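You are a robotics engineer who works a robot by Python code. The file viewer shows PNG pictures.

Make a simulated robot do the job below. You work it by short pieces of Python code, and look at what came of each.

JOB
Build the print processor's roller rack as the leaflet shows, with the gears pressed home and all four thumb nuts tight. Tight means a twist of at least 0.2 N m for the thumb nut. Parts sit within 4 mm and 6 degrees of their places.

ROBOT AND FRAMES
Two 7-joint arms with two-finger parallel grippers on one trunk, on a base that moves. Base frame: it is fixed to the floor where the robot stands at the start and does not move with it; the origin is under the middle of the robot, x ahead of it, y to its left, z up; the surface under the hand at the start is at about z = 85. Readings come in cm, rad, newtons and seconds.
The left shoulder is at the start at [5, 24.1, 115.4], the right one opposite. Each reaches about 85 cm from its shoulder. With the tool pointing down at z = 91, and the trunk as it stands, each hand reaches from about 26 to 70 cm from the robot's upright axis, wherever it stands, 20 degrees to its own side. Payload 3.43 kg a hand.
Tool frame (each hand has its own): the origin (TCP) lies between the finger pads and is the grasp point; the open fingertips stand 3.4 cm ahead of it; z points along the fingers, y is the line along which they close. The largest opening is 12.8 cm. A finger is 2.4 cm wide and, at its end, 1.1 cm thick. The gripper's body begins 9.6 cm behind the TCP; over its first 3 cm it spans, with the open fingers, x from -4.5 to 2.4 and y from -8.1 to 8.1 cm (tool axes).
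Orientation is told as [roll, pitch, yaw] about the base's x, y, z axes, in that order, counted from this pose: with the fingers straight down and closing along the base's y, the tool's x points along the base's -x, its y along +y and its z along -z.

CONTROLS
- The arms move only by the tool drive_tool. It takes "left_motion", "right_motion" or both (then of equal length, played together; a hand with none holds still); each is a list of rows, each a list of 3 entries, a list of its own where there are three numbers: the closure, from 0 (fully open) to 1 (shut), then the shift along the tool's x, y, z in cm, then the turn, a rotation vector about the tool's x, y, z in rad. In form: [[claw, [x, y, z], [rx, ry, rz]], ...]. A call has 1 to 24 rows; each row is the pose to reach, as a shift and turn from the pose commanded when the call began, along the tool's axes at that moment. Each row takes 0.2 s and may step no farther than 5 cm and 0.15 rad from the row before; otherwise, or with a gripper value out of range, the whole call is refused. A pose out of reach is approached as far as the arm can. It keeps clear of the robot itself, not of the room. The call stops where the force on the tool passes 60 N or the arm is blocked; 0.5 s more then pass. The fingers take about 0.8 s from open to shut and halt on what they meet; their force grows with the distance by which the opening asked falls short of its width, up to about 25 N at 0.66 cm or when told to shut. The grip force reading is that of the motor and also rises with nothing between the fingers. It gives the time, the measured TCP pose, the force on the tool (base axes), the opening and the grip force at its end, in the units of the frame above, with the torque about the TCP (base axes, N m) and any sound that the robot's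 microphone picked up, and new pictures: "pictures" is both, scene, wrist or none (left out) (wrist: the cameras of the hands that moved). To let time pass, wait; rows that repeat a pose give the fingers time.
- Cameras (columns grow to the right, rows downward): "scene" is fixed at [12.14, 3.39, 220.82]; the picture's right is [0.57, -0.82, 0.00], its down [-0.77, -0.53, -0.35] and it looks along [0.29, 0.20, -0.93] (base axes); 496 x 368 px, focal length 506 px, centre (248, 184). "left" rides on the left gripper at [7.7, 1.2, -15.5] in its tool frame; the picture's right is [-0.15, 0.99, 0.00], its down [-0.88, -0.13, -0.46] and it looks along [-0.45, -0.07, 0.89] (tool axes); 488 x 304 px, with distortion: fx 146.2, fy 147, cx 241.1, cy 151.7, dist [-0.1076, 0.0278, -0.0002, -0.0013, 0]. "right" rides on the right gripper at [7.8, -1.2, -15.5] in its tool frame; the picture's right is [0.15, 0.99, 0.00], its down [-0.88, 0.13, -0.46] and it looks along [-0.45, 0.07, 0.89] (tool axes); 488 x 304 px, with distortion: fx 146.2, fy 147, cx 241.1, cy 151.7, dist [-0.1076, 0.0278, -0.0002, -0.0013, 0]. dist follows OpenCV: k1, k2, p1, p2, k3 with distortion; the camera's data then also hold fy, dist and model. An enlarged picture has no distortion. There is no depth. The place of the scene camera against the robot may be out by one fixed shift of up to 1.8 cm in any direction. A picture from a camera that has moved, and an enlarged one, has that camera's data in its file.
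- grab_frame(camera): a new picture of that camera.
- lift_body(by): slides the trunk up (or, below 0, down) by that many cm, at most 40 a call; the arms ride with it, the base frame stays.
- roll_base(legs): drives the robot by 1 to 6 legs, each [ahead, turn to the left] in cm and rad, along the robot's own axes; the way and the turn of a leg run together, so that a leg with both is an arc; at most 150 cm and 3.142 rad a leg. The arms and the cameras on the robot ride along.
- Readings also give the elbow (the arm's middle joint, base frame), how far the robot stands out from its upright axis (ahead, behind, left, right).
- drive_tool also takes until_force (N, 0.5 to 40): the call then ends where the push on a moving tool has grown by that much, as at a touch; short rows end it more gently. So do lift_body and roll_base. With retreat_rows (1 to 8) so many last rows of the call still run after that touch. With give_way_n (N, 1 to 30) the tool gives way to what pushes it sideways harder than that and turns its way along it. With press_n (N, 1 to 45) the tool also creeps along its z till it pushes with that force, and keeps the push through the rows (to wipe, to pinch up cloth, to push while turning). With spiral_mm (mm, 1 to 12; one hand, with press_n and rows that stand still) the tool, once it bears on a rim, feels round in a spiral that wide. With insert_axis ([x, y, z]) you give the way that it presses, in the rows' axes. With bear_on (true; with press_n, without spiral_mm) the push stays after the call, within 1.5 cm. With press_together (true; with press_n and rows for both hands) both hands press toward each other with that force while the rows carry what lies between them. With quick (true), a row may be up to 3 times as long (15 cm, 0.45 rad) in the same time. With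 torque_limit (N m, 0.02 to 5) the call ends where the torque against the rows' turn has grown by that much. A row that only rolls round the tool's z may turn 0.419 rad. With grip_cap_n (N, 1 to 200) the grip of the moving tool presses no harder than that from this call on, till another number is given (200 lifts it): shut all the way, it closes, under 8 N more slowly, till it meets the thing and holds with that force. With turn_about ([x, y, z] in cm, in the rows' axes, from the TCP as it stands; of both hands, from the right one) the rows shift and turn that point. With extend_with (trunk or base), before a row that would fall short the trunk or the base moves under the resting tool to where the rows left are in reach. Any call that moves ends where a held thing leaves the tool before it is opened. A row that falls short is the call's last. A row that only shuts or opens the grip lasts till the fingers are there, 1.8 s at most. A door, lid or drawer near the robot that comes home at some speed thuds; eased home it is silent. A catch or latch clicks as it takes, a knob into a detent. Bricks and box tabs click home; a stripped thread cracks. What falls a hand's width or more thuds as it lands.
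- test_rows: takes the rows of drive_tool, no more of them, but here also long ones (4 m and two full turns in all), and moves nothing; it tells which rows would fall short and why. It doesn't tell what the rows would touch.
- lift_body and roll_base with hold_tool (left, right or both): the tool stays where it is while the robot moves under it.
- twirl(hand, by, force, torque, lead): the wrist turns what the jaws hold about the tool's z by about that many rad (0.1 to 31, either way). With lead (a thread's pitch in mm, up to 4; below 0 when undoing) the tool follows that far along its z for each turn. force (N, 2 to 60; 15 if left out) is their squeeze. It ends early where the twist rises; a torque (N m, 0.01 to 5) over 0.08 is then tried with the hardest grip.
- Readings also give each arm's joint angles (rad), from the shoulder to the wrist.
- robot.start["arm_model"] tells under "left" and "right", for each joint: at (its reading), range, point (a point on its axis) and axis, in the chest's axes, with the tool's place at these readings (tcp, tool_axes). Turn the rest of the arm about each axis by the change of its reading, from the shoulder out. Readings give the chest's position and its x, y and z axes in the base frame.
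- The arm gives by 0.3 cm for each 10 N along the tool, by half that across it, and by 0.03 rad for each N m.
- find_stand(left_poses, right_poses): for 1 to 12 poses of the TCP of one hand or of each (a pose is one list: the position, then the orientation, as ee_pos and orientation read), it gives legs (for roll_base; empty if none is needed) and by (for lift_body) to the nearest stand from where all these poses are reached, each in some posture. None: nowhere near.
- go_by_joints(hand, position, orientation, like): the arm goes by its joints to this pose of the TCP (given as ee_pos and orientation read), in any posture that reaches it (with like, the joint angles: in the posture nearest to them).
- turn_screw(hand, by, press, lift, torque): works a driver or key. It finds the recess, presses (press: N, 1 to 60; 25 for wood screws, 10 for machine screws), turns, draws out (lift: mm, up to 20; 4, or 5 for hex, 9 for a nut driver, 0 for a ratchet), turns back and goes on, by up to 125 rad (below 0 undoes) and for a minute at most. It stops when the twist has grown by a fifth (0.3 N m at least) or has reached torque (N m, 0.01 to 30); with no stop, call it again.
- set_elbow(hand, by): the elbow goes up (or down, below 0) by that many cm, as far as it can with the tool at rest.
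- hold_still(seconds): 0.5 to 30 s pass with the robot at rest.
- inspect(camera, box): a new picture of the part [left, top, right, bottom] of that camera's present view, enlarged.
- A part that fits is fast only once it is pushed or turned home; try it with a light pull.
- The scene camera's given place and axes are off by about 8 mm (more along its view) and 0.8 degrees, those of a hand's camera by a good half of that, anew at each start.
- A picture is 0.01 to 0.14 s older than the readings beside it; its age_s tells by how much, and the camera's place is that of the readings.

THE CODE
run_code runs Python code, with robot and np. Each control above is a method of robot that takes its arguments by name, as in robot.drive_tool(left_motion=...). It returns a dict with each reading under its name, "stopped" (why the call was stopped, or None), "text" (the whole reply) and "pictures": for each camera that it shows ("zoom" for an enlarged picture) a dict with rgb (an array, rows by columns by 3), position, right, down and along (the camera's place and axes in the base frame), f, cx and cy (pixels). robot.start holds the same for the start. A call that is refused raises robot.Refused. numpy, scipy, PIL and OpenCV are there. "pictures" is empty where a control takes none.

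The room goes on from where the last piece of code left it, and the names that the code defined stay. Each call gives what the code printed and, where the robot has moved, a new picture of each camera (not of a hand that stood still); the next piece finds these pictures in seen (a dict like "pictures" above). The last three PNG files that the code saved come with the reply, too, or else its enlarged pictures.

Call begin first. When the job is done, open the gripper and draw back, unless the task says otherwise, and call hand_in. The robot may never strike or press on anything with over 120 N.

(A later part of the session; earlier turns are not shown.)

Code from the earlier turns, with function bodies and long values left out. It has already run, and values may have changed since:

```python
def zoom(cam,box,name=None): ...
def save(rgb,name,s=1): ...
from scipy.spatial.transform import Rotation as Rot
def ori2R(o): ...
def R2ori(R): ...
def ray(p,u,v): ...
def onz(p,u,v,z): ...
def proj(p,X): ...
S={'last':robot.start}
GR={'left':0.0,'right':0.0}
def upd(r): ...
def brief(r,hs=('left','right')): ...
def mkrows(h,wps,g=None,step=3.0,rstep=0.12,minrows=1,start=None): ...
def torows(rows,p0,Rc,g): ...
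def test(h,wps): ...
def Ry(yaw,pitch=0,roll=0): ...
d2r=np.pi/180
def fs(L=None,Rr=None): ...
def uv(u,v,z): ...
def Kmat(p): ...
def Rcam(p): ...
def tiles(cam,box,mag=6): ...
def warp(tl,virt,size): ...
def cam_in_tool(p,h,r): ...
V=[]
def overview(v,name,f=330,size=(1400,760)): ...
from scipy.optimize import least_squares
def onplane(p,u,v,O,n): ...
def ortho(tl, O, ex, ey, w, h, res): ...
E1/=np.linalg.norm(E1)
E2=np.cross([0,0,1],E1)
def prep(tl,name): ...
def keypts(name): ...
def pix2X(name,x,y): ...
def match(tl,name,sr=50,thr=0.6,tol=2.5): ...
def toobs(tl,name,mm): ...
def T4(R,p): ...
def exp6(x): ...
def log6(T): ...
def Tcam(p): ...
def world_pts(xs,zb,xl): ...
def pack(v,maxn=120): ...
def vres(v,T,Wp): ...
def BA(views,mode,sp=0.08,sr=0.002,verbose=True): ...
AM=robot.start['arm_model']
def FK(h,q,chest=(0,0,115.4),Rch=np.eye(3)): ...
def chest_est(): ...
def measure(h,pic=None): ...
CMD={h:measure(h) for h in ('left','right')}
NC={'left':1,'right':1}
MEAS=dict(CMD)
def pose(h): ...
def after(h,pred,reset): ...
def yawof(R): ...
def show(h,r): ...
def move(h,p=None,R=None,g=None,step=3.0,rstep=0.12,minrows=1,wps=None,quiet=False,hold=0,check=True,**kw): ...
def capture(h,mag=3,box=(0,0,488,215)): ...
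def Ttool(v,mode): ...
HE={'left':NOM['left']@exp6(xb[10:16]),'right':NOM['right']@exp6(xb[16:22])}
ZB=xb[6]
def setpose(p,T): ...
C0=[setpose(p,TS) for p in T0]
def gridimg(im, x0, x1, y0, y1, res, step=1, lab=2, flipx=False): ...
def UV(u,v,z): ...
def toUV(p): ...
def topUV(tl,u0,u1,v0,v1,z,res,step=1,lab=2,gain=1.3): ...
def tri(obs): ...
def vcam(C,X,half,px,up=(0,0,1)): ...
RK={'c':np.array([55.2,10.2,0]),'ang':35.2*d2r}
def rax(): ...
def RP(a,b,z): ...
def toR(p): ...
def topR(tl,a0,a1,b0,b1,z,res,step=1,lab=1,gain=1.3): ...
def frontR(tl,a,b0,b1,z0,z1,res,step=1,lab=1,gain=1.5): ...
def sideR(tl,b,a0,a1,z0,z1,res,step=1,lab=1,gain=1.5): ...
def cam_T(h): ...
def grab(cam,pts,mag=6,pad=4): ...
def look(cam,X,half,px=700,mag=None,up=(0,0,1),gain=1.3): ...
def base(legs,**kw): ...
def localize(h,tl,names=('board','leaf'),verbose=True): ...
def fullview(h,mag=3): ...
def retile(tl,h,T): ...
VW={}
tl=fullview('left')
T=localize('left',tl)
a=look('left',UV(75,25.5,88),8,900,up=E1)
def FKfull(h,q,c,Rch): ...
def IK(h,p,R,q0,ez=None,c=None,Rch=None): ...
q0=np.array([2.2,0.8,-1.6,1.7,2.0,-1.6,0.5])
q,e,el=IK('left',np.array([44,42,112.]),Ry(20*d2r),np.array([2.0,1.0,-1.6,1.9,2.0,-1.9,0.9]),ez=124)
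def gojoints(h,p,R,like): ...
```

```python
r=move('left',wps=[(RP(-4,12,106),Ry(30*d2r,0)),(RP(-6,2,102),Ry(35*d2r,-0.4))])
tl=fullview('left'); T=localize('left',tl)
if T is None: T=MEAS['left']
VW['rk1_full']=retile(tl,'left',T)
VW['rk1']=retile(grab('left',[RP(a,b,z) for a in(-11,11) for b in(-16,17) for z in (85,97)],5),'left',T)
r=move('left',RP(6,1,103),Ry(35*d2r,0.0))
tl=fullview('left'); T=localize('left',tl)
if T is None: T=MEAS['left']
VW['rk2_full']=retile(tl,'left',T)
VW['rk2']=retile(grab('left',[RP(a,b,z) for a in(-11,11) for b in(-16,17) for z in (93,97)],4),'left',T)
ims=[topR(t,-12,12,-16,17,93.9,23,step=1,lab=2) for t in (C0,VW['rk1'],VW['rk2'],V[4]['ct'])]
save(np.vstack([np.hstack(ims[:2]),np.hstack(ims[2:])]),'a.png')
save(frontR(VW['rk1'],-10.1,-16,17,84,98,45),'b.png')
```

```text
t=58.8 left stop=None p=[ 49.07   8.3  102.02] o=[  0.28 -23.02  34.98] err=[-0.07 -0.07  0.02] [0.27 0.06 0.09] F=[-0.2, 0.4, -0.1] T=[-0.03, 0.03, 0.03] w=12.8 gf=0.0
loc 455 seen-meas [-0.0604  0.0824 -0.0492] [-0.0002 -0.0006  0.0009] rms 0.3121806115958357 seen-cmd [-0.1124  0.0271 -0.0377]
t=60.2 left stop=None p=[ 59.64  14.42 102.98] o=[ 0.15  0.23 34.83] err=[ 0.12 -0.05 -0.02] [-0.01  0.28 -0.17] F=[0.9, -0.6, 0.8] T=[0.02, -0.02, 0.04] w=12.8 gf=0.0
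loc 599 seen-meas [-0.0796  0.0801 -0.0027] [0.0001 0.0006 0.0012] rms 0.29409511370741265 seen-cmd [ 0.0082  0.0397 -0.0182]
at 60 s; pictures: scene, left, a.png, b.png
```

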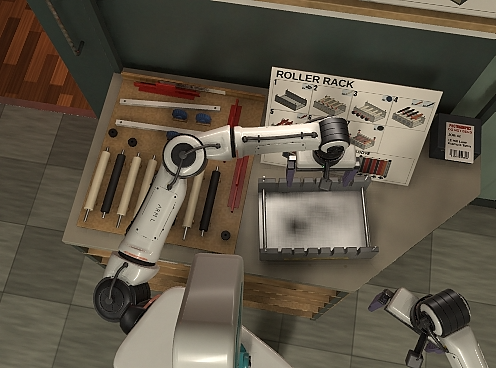

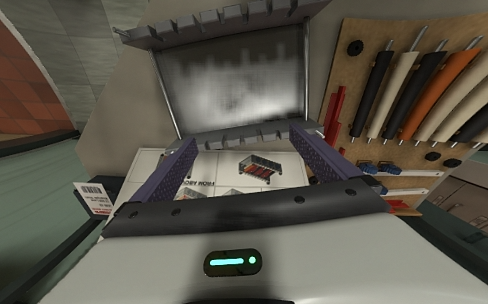

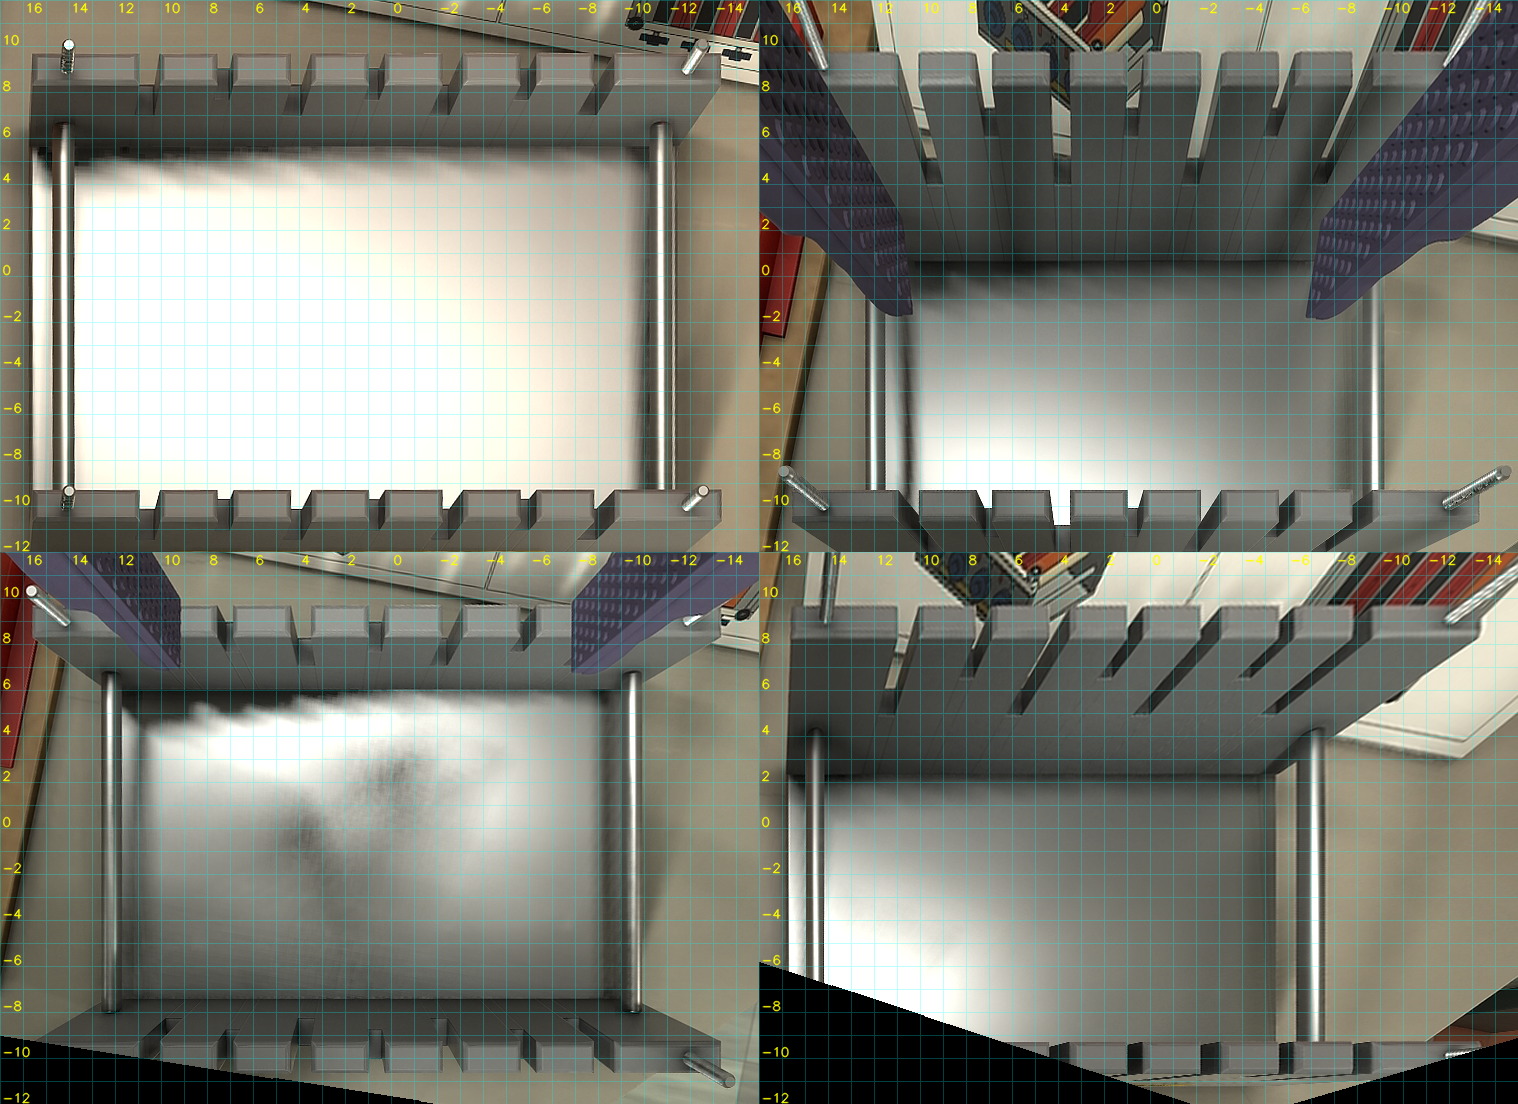

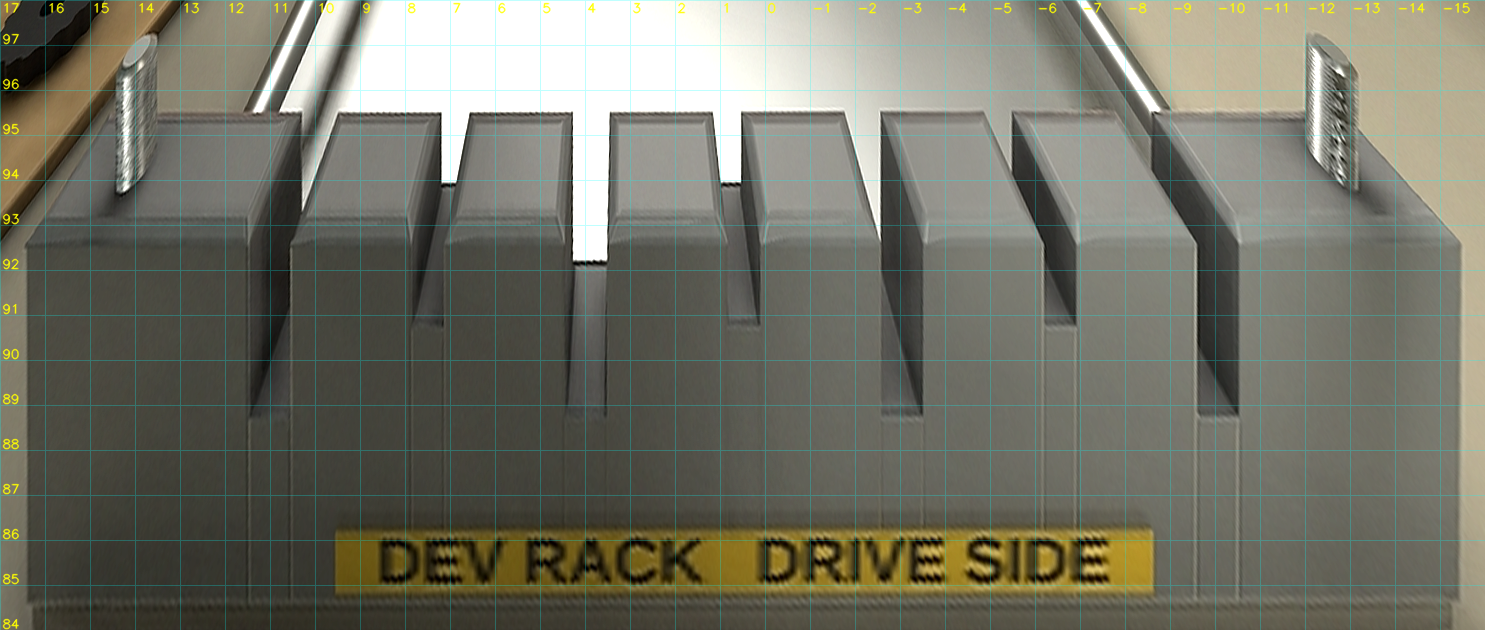

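```python
RK['c']=RP(-0.5,0.63,0)
ims=[topR(VW['rk2'],8,11,-15.5,15.5,93.9,48),topR(C0,8,11,-15.5,15.5,93.9,48),topR(VW['rk1'],8,11,-15.5,15.5,93.9,48),topR(VW['rk2'],-11,-8,-15.5,15.5,93.9,48),topR(C0,-11,-8,-15.5,15.5,93.9,48),topR(VW['rk1'],-11,-8,-15.5,15.5,93.9,48)]
save(np.vstack(ims),'a.png')
save(np.vstack([frontR(VW['rk1'],-10.2,-15.5,15.5,85,95,48),frontR(VW['rk1'],8.8,-15.5,15.5,85,95,48,gain=2)]),'b.png')
```

```text
at 60 s; pictures: a.png, b.png
```

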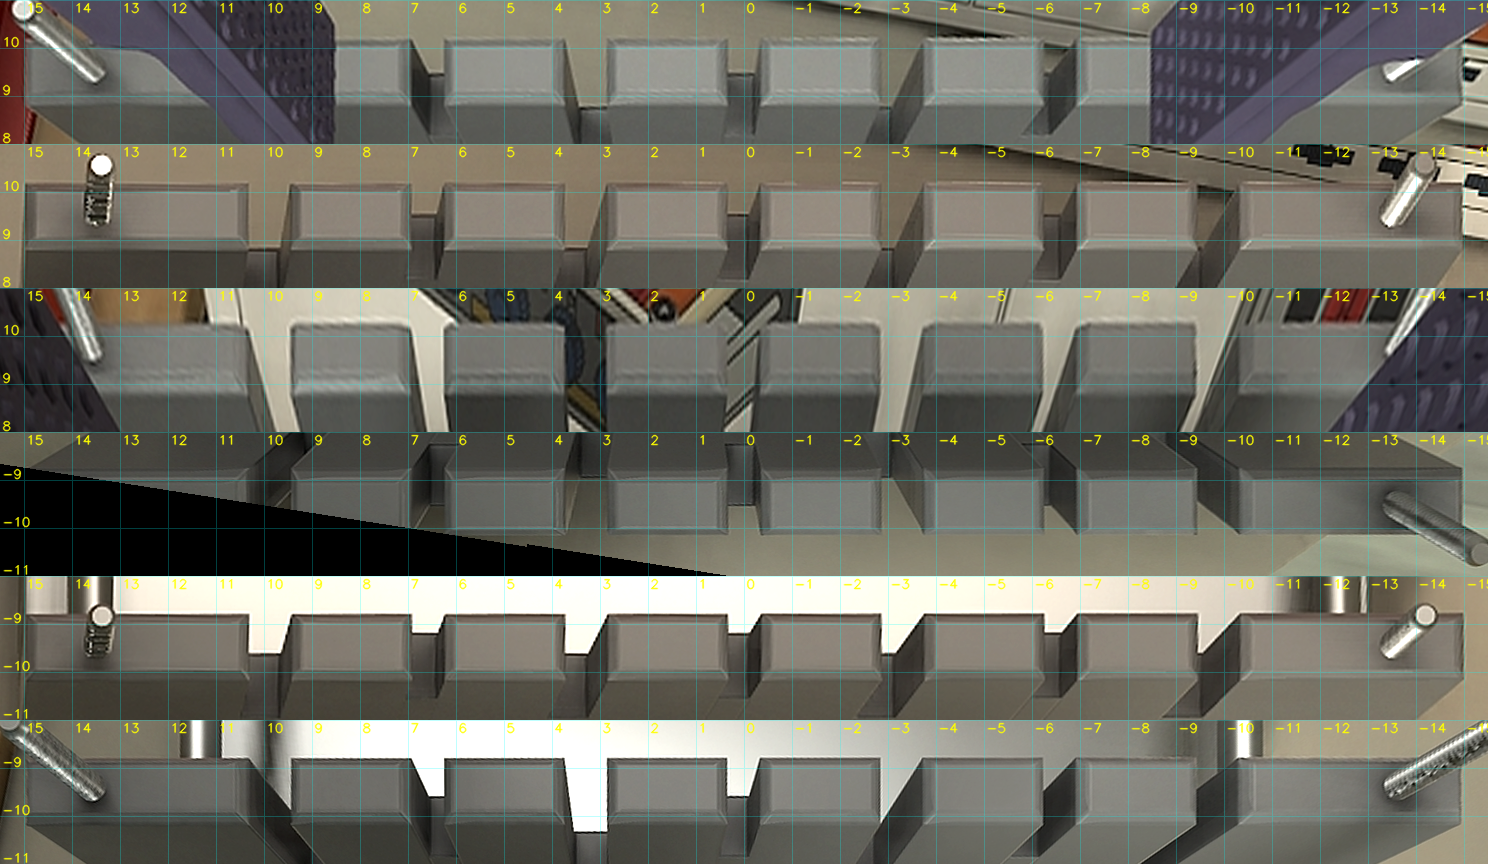

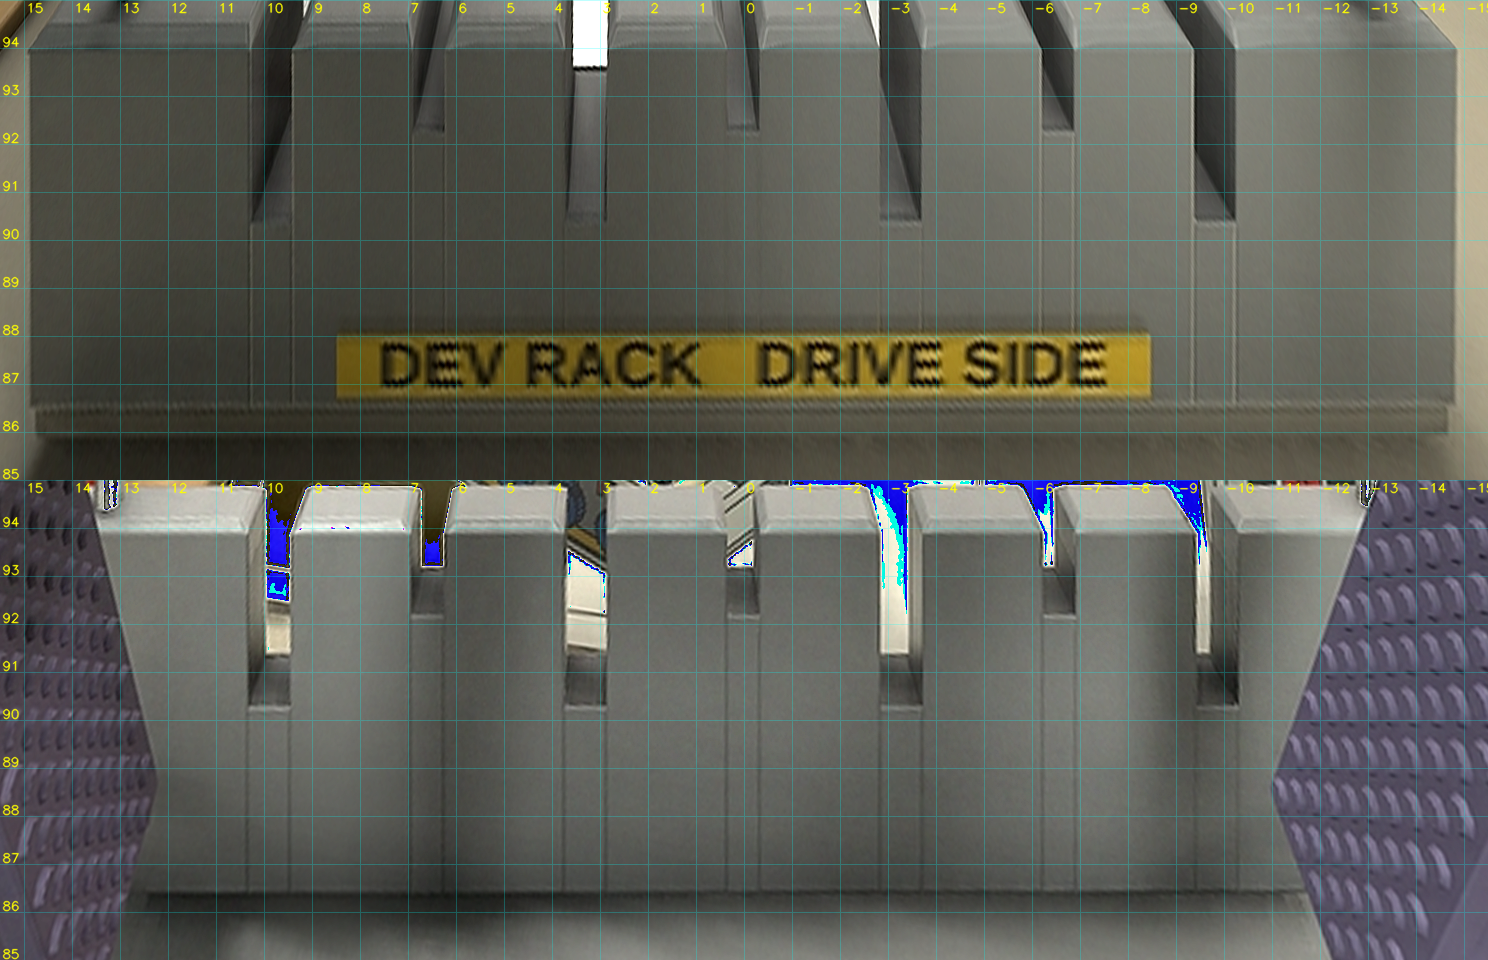

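```python
SL=[9.88,3.29,-3.29,-9.88]; SG=[6.585,0,-6.585]; ZT=93.93
def topUV(tl,u0,u1,v0,v1,z,res,step=1,lab=1,gain=1.3):
    im,_=ortho(tl,UV(u0,v1,z),-E2,E1,v1-v0,u1-u0,res)
    return gridimg(np.clip(im*float(gain),0,255).astype(np.uint8),v1,v0,u0,u1,res,step,lab)
z=ZB+1.2
ims=[topUV(t,62,67,13,50,z,40) for t in (C0,VW['gearS_full'],V[0]['ct'])]+[topUV(t,42,48,13,50,z,40) for t in (C0,V[2]['ct'],V[0]['ct'])]
save(np.vstack(ims),'a.png')
```

```text
at 60 s; pictures: a.png
```

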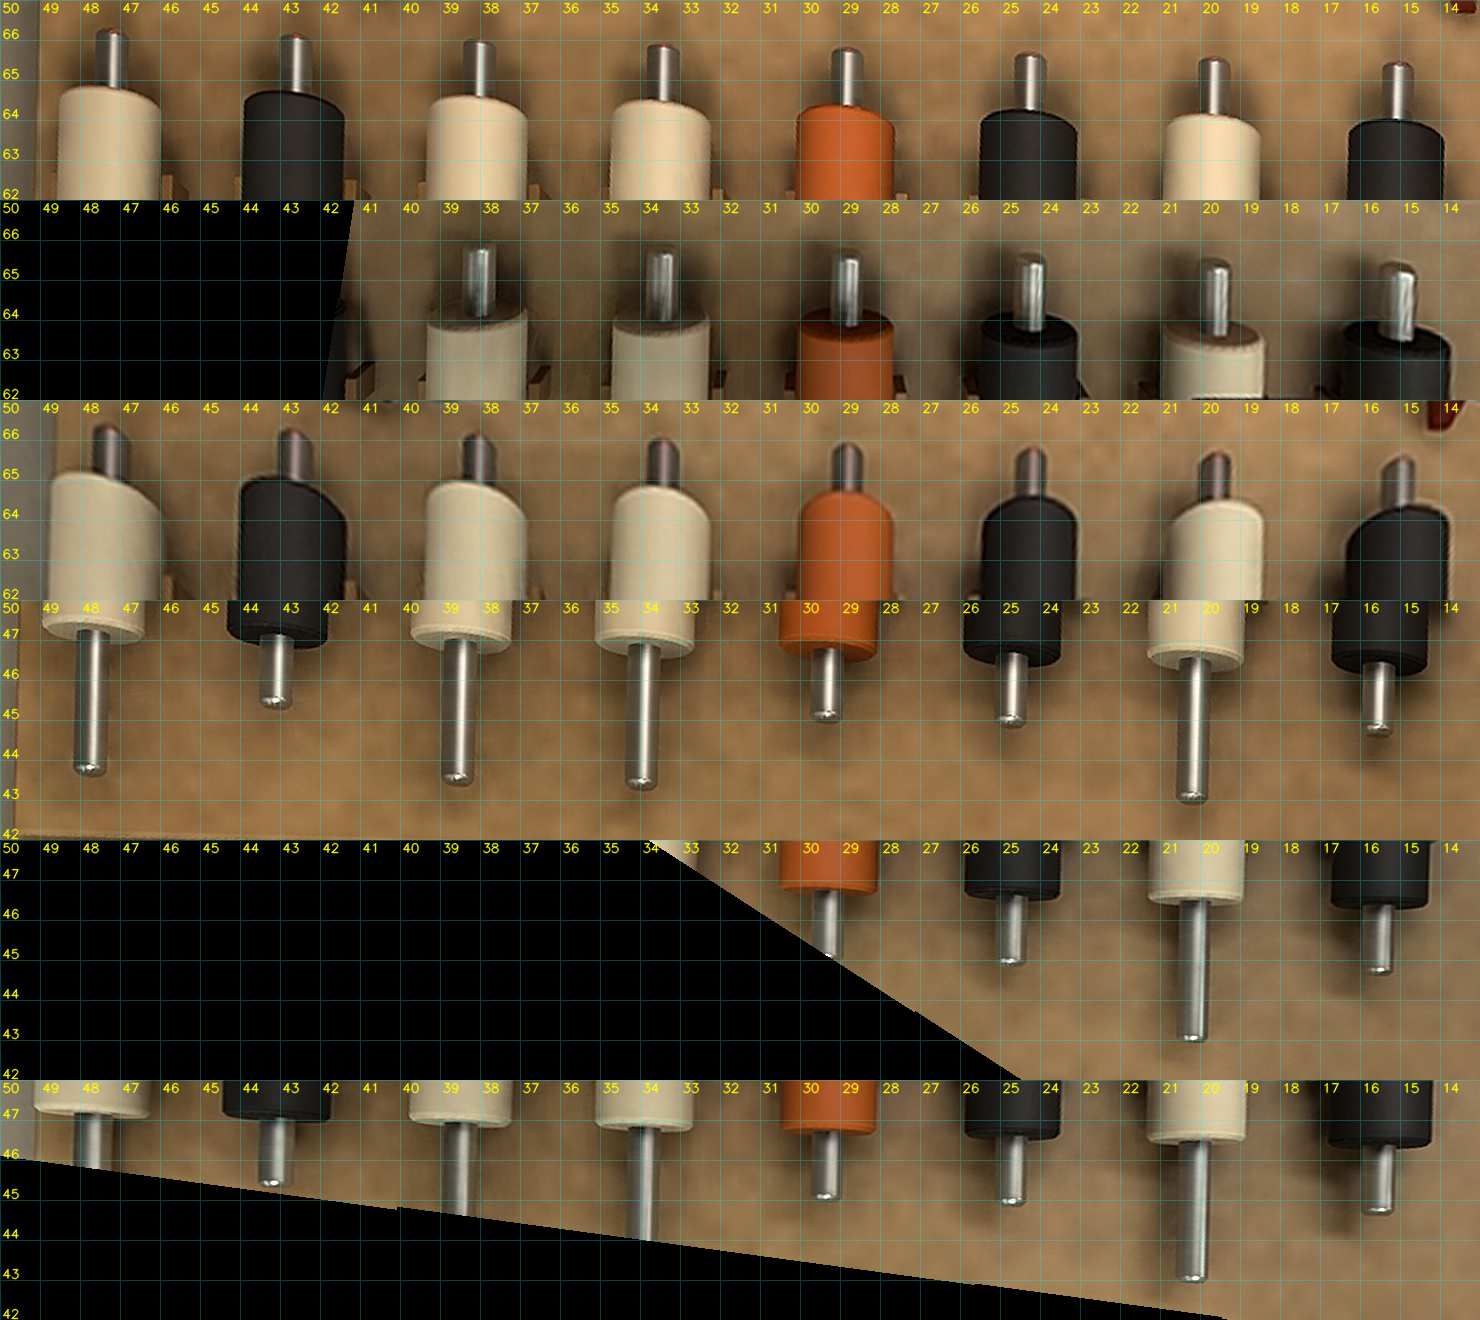

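```python
YB=np.arctan2(E1[1],E1[0])-1.45*d2r
def roller(i): return UV(55.14+0.116*(7-i),19.88+4.597*(7-i),ZB+1.2)
def gw(w): return float(np.clip(1-w/12.8,0,1))
def grip(h,g,rows=1,**kw):
    GR[h]=g; r=upd(robot.drive_tool(**{h+'_motion':[[float(g),[0,0,0],[0,0,0]]]*rows},**kw)); after(h,CMD[h],bool(r['stopped'])); show(h,r); return r
def relocal(h,mag=2.2,names=('board','leaf'),k=0.7):
    tl=fullview(h,mag); T=localize(h,tl,names)
    if T is not None:
        MEAS[h]=T; CMD[h]=T4(CMD[h][:3,:3],CMD[h][:3,3]+k*(T[:3,3]-CMD[h][:3,3])); NC[h]=6
    return T
def tool_view(h,plane,c,x0,x1,y0,y1,res,tl=None,gain=1.4,mag=6):
    # plane 'z': tool plane z=c, picture x = tool y, picture up = -tool x ; plane 'x': tool plane x=c, picture x= -tool y.. 
    T=MEAS[h]; P=T[:3,3]; X,Y,Z=T[:3,0],T[:3,1],T[:3,2]
    if plane=='z':
        O=P+c*Z+x0*(-Y)+y0*(-X); e1,e2=-Y,-X
    else:
        O=P+c*X+x0*(-Y)+y0*(-Z); e1,e2=-Y,-Z
    if tl is None: tl=grab(h,[O+a*e1+b*e2 for a in (0,(x1-x0)/2,x1-x0) for b in (0,(y1-y0)/2,y1-y0)],mag,pad=1)
    im,_=ortho(tl,O,e1,e2,x1-x0,y1-y0,res)
    return gridimg(np.clip(im*float(gain),0,255).astype(np.uint8),x0,x1,y0,y1,res,1,1)
P=roller(7)
r=move('left',wps=[(RP(2,12,104),None),(P+[0,0,12],Ry(YB)),(P+[0,0,6.2],None)],g=gw(3.3))
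relocal('left')
r=move('left',P+[0,0,6.2],Ry(YB))
save(np.hstack([tool_view('left','z',6.2,-5,5,-13,10,40),tool_view('left','z',3.4,-5,5,-13,10,40)]),'a.png')
```

```text
t=63.7 left stop=None p=[41.49 41.16 93.4 ] o=[-0.2  -0.05 23.88] err=[-0.06 -0.18 -0.06] [-0.17 -0.12  0.31] F=[-0.2, -0.7, 0.1] T=[0.0, 0.01, 0.02] w=3.33 gf=0.1
loc 267 seen-meas [0.0227 0.0798 0.0395] [-0.001   0.0009  0.0012] rms 0.6728574095450408 seen-cmd [-0.0226 -0.0568 -0.0039]
t=64.1 left stop=None p=[41.58 41.34 93.48] o=[-0.07  0.07 23.38] err=[ 0.02 -0.01  0.02] [-0.09  0.03 -0.2 ] F=[-0.5, -0.6, -0.3] T=[0.03, 0.01, 0.01] w=3.33 gf=0.0
at 64 s; pictures: scene, left, a.png
```

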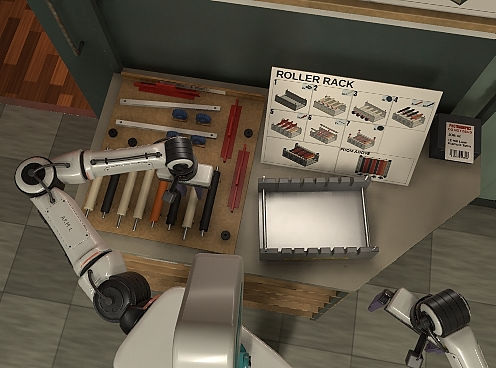

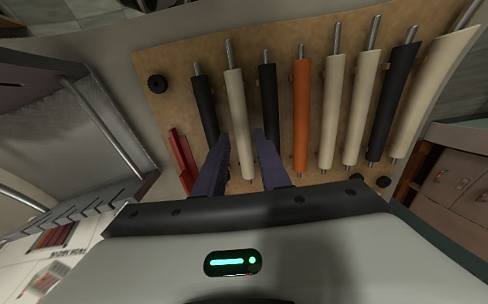

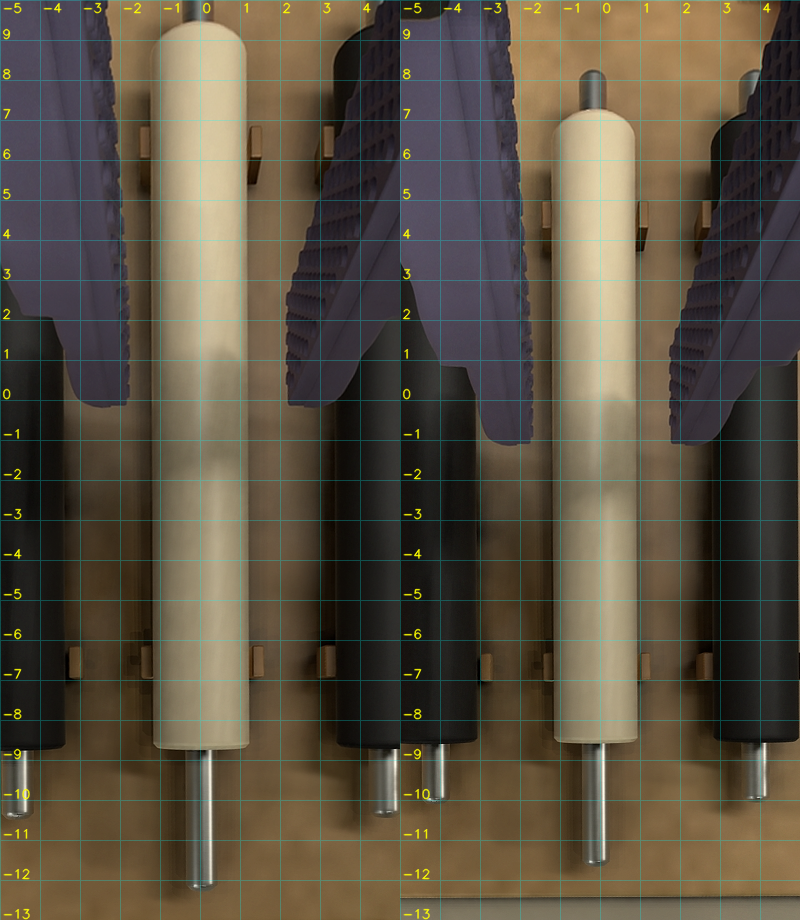

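```python
r=move('left',P+[0,0,2.5],step=1.5,until_force=6)
if not r['stopped']:
    r=grip('left',1.0)
    r=move('left',P+[0,0,5],step=1.0,hold=2)
    save(tool_view('left','z',2.5,-4,4,-13,10,45),'a.png')
```

```text
t=66.0 left stop=None p=[41.66 41.44 89.7 ] o=[-0.14  0.03 23.29] err=[ 0.11  0.1  -0.06] [-0.09 -0.05 -0.19] F=[0.4, -0.7, 0.4] T=[-0.03, -0.03, -0.01] w=3.33 gf=0.1
t=66.7 left stop=None p=[41.59 41.39 89.71] o=[-0.08 -0.04 23.35] err=[ 0.01  0.02 -0.03] [ 0.04 -0.06 -0.03] F=[1.1, -0.1, 0.0] T=[0.05, -0.06, 0.02] w=2.34 gf=25.5
   >> left_mean force: [0.17, -0.61, 0.35]
   >> right_mean force: [0.22, 0.08, 0.1]
t=67.8 left stop=None p=[41.5  41.49 92.34] o=[-0.14 -0.04 23.39] err=[-0.06  0.15  0.08] [-0.04 -0.06  0.03] F=[-0.1, -0.3, -2.4] T=[0.01, 0.0, -0.01] w=2.34 gf=25.0
   >> left_mean force: [-0.54, 0.39, -1.64]
   >> right_mean force: [-0.12, -0.2, -0.09]
at 68 s; pictures: scene, left, a.png
```

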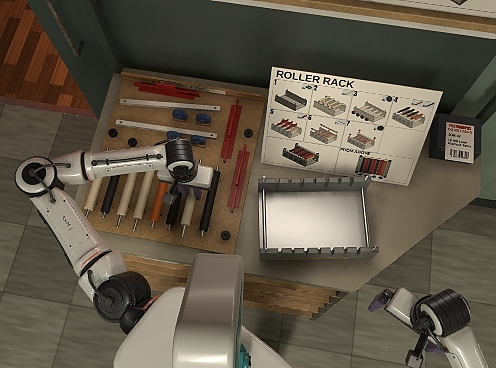

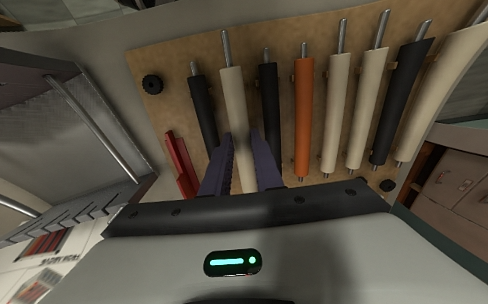

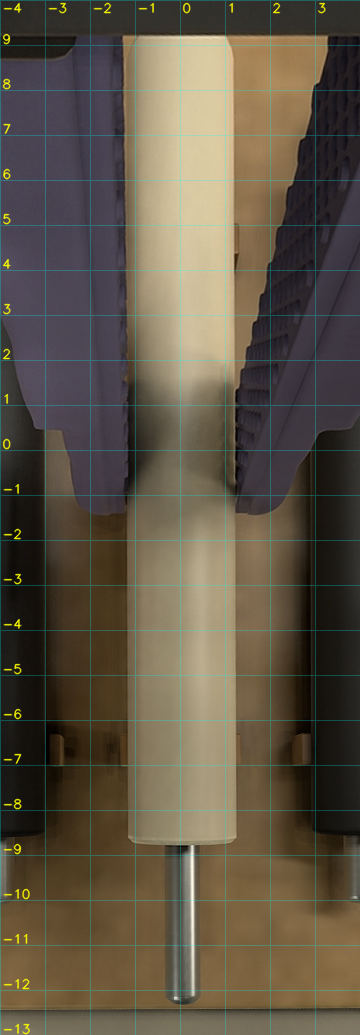

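```python
S['keys']|={'left_mean force','right_mean force'}
def show(h,r):
    m=MEAS[h]; e=S.get('err',(0,0)); F=r.get(h+'_mean force',r[h+'_wrist_force']); A,B=rax(); Fr=np.array([np.dot(F,A),np.dot(F,B),F[2]])
    print(f"t={r.get('time_s')} {h} stop={r['stopped']} p={m[:3,3].round(2)} rk={toR(m[:3,3]).round(2)} o={(R2ori(m[:3,:3])/d2r).round(2)} err={np.round(e[0],2)} Frk={Fr.round(1)} T={r[h+'_torque']} w={r[h+'_gripper_width']} gf={r[h+'_gripper_force']}")
    for l in r['text'].split('\n'):
        k=l.split(':')[0]
        if (k not in S['keys'] and not l.startswith('at ') and 'allow a turn' not in l and k!='stopped'): print('   >>',l)
YR=RK['ang']
r=move('left',wps=[(P+[0,0,16],None),(RP(0.08,SL[3],103),Ry(YR)),(RP(0.08,SL[3],98.1),None)],step=2.5)
relocal('left')
r=move('left',RP(0.08,SL[3],98.1),Ry(YR))
def rackview(h,a0,a1,b0,b1,z,res,gain=1.4,step=1):
    tl=grab(h,[RP(a,b,z) for a in (a0,(a0+a1)/2,a1) for b in (b0,(b0+b1)/2,b1)],6,pad=1)
    return topR(tl,a0,a1,b0,b1,z,res,gain=gain,step=step)
save(np.hstack([rackview('left',-13,11,SL[3]-3,SL[3]+3,ZT,42),rackview('left',-13,11,SL[3]-3,SL[3]+3,95.6,42),rackview('scene',-13,11,SL[3]-3,SL[3]+3,95.6,42)]),'a.png')
```

```text
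t=73.8 left stop=None p=[60.23  2.41 98.06] rk=[ 0.12 -9.89 98.06] o=[ 0.14 -0.02 35.3 ] err=[ 0.04  0.02 -0.04] Frk=[ 0.1  1.2 -2.2] T=[-0.01, -0.01, 0.02] w=2.34 gf=25.5
loc 388 seen-meas [-0.0519 -0.0091 -0.0454] [ 0.0005 -0.0007  0.0002] rms 0.23758114651312956 seen-cmd [-0.0216  0.0024 -0.0759]
t=74.0 left stop=None p=[60.24  2.43 98.06] rk=[ 0.13 -9.88 98.06] o=[ 0.14  0.01 35.28] err=[ 0.05  0.03 -0.04] Frk=[-0.4 -0.1 -1.8] T=[-0.01, 0.02, 0.0] w=2.34 gf=24.9
at 74 s; pictures: scene, left, a.png
```

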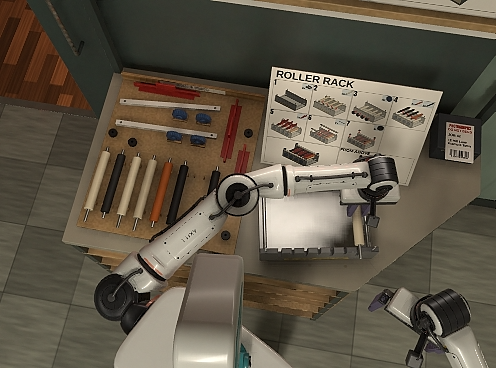

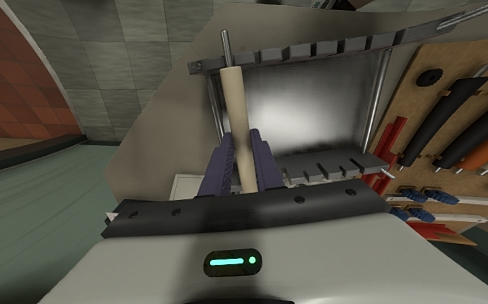

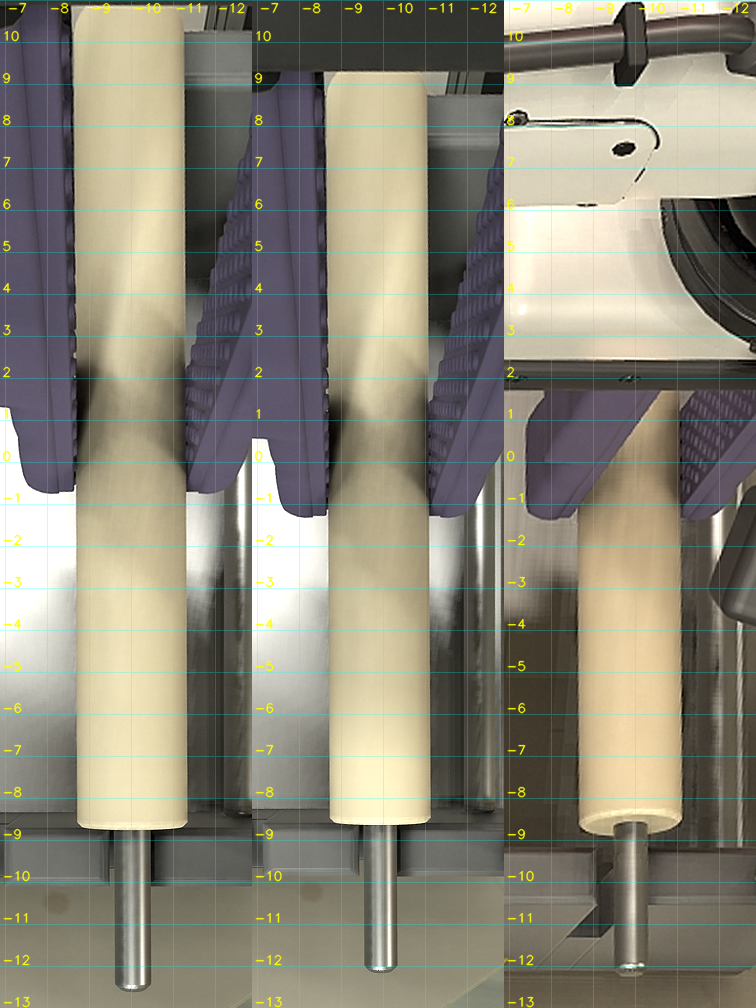

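```python
r=move('left',RP(0.08,SL[3]+0.03,93.25),step=0.4,until_force=5)
save(np.hstack([rackview('left',-13,11,SL[3]-3,SL[3]+3,ZT,42),rackview('left',-13,11,SL[3]-3,SL[3]+3,90.7,42)]),'a.png')
```

```text
t=77.3 left stop=None p=[60.3   2.47 93.19] rk=[ 0.21 -9.89 93.19] o=[-0.04 -0.11 35.2 ] err=[ 0.13  0.04 -0.06] Frk=[ 0.4 -0.3 -1.7] T=[0.02, -0.02, -0.02] w=2.34 gf=24.8
at 77 s; pictures: scene, left, a.png
```

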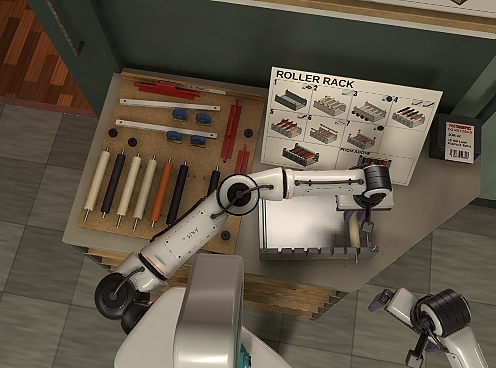

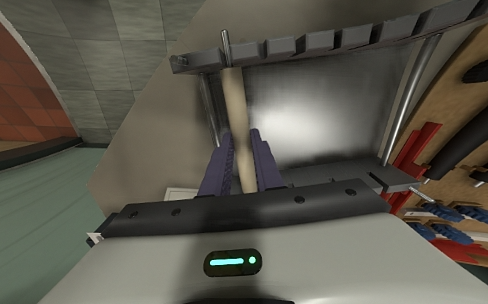

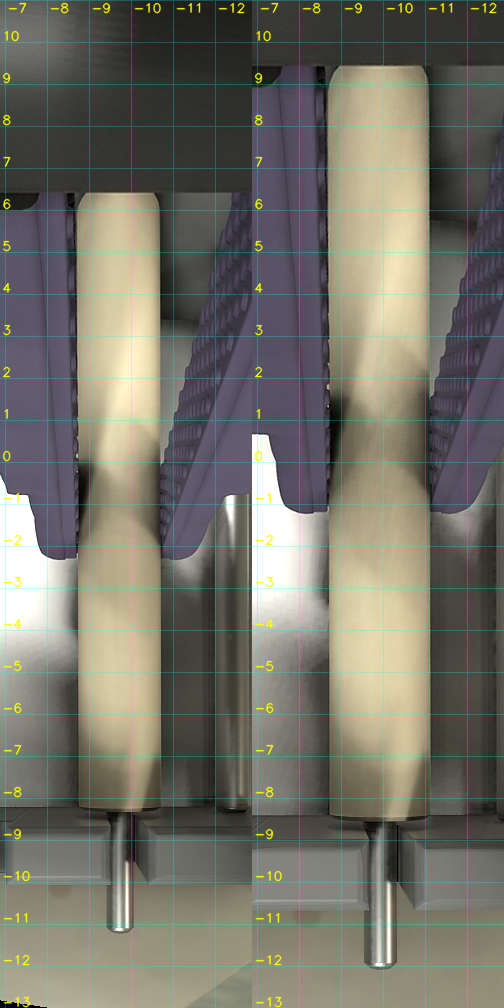

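```python
r=move('left',RP(0.05,SL[3]+0.03,92.8),step=0.1,until_force=3.5)
p=CMD['left'][:3,3]
r=grip('left',gw(3.4))
r=move('left',wps=[(p+[0,0,4],Ry(YR)),(RP(0,SL[3],102),None)],step=2)
save(np.hstack([rackview('left',-13,11,SL[3]-3,SL[3]+3,90.7,42),rackview('scene',-13,11,SL[3]-3,SL[3]+3,90.7,42)]),'a.png')
```

```text
t=78.7 left stop=stopped in row 5 (left hand): the force on the tool changed by as much as was asked; the commanded pose now lies on the row's line, as far along as the tool got p=[60.23  2.45 93.15] rk=[ 0.14 -9.86 93.15] o=[ 0.12  0.01 35.15] err=[0.08 0.04 0.35] Frk=[ 0.5 -1.1 -0.5] T=[-0.05, 0.02, -0.07] w=2.34 gf=24.8
   >> stopped in row 5 (left hand): the force on the tool changed by as much as was asked; the commanded pose now lies on the row's line, as far along as the tool got
t=79.5 left stop=None p=[60.19  2.53 93.06] rk=[ 0.16 -9.77 93.06] o=[ 0.05 -0.11 35.16] err=[-0.04  0.08 -0.09] Frk=[ 0.2 -0.4 -0.2] T=[0.0, 0.0, 0.03] w=3.46 gf=0.0
t=81.2 left stop=None p=[ 60.16   2.48 101.97] rk=[  0.1   -9.8  101.97] o=[ 0.1  -0.01 35.23] err=[ 0.04  0.12 -0.03] Frk=[ 0.9 -0.1 -0.2] T=[0.02, 0.01, 0.01] w=3.46 gf=0.0
at 81 s; pictures: scene, left, a.png
```

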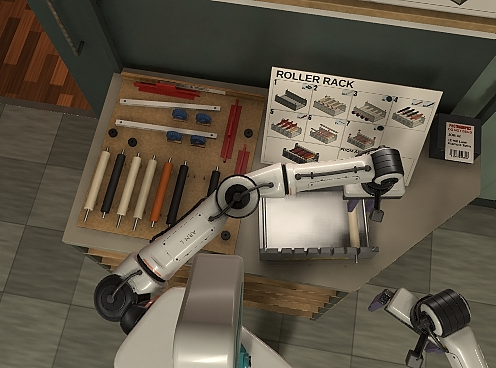

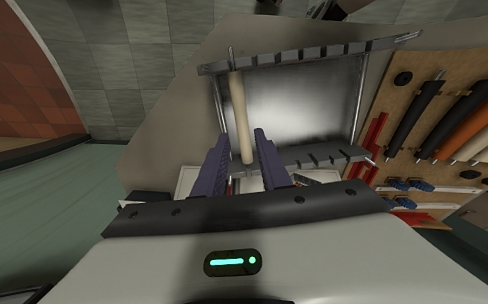

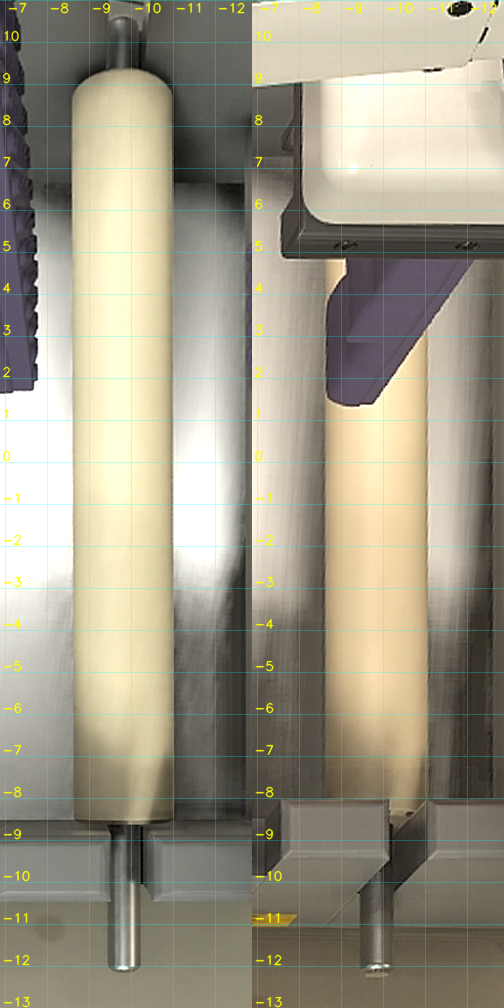

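```python
def must(r):
    if r['stopped']: raise RuntimeError('stopped: '+r['stopped'])
    return r
def near_face(h='left',zc=2.5):
    # where the held roller's shaft leaves the body, in the tool's forward axis, and its sideways offset
    return tool_view(h,'z',zc,-3,3,-13,-6,50)
def pick_roller(i):
    P=roller(i); p,_=pose('left')
    must(move('left',wps=[([p[0],p[1],max(p[2],102)],None),([P[0],P[1],102],Ry(YB)),(P+[0,0,6.2],None)],g=gw(3.3),quiet=True))
    relocal('left')
    must(move('left',P+[0,0,6.0],Ry(YB),quiet=True))
    must(move('left',P+[0,0,2.5],step=1.5,until_force=6))
    r=grip('left',1.0)
    if not 2.1<r['left_gripper_width']<2.5: raise RuntimeError('bad grip')
    must(move('left',P+[0,0,5],step=1.0,hold=2))
    return tool_view('left','z',2.5,-3,3,-13,10,40)
def place_roller(b,zax,da=0.05):
    p,_=pose('left')
    must(move('left',wps=[([p[0],p[1],103],None),(RP(da,b,103),Ry(YR)),(RP(da,b,98.2),None)],step=2.5,quiet=True))
    relocal('left')
    must(move('left',RP(da,b,98.1),Ry(YR)))
    im=rackview('left',-13,10,b-3,b+3,95.6,40)
    r=move('left',RP(da,b,zax+2.5+0.15),step=0.4,until_force=5)
    if r['stopped'] and MEAS['left'][2,3]>zax+2.5+0.4: save(np.hstack([im,rackview('left',-13,10,b-3,b+3,ZT,40)]),'a.png'); raise RuntimeError('caught early')
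    if not r['stopped']: r=move('left',RP(da,b,zax+2.5-0.4),step=0.1,until_force=3.5)
    p=CMD['left'][:3,3]
    grip('left',gw(3.4))
    must(move('left',wps=[(p+[0,0,4],Ry(YR)),(RP(0,b,102),None)],step=2,quiet=True))
    return np.hstack([im,rackview('left',-13,10,b-3,b+3,zax,40)])
i1=pick_roller(4); i2=place_roller(SL[2],90.7); save(np.hstack([i1,i2]),'a.png')
```

```text
loc 285 seen-meas [-0.0101  0.0472  0.0576] [ 0.0008 -0.0004 -0.0014] rms 0.7505550064371573 seen-cmd [ 0.1841  0.0224 -0.1589]
t=88.5 left stop=None p=[35.77 53.92 89.68] rk=[ 9.83 46.29 89.68] o=[ 0.01  0.26 23.69] err=[-0.26 -0.07 -0.09] Frk=[ 0.4 -0.5  0. ] T=[-0.02, 0.0, -0.02] w=3.32 gf=0.1
t=89.3 left stop=None p=[35.82 53.88 89.69] rk=[ 9.84 46.23 89.69] o=[ 0.06  0.24 23.7 ] err=[-0.15 -0.09 -0.05] Frk=[0.  0.6 0. ] T=[0.02, 0.03, 0.03] w=2.36 gf=24.8
t=90.4 left stop=None p=[36.   54.03 92.2 ] rk=[10.08 46.26 92.2 ] o=[-0.02  0.18 23.65] err=[-0.04  0.05 -0.06] Frk=[ 0.2 -0.2 -1.2] T=[0.01, 0.06, 0.01] w=2.36 gf=25.2
loc 441 seen-meas [0.0053 0.0085 0.0312] [0.0002 0.0002 0.0005] rms 0.29494615201734276 seen-cmd [-0.099  -0.1845  0.2355]
t=97.5 left stop=None p=[56.31  7.71 98.19] rk=[-0.03 -3.3  98.19] o=[-0.04 -0.37 35.04] err=[-0.06 -0.05  0.09] Frk=[-0.3  0.1 -2.6] T=[0.0, 0.0, -0.03] w=2.36 gf=24.7
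t=100.3 left stop=None p=[56.29  7.77 93.37] rk=[-0.01 -3.25 93.37] o=[-0.25 -0.28 35.28] err=[-0.07  0.    0.02] Frk=[ 0.7 -3.2 -1.2] T=[-0.08, -0.02, 0.14] w=2.36 gf=25.6
t=102.0 left stop=stopped in row 6 (left hand): the force on the tool changed by as much as was asked; the commanded pose now lies on the row's line, as far along as the tool got p=[56.32  7.75 93.18] rk=[ 0.   -3.27 93.18] o=[-0.47  0.15 35.33] err=[-0.05 -0.01  0.38] Frk=[ 0.5 -2.4 -1.7] T=[-0.08, -0.07, 0.02] w=2.36 gf=25.1
   >> stopped in row 6 (left hand): the force on the tool changed by as much as was asked; the commanded pose now lies on the row's line, as far along as the tool got
t=102.8 left stop=None p=[56.33  7.84 93.16] rk=[ 0.07 -3.21 93.16] o=[ 0.07  0.08 35.28] err=[ 0.01  0.09 -0.02] Frk=[ 0.1 -1.1 -0.6] T=[0.03, 0.03, -0.02] w=3.43 gf=0.1
at 104 s; pictures: scene, left, a.png
```

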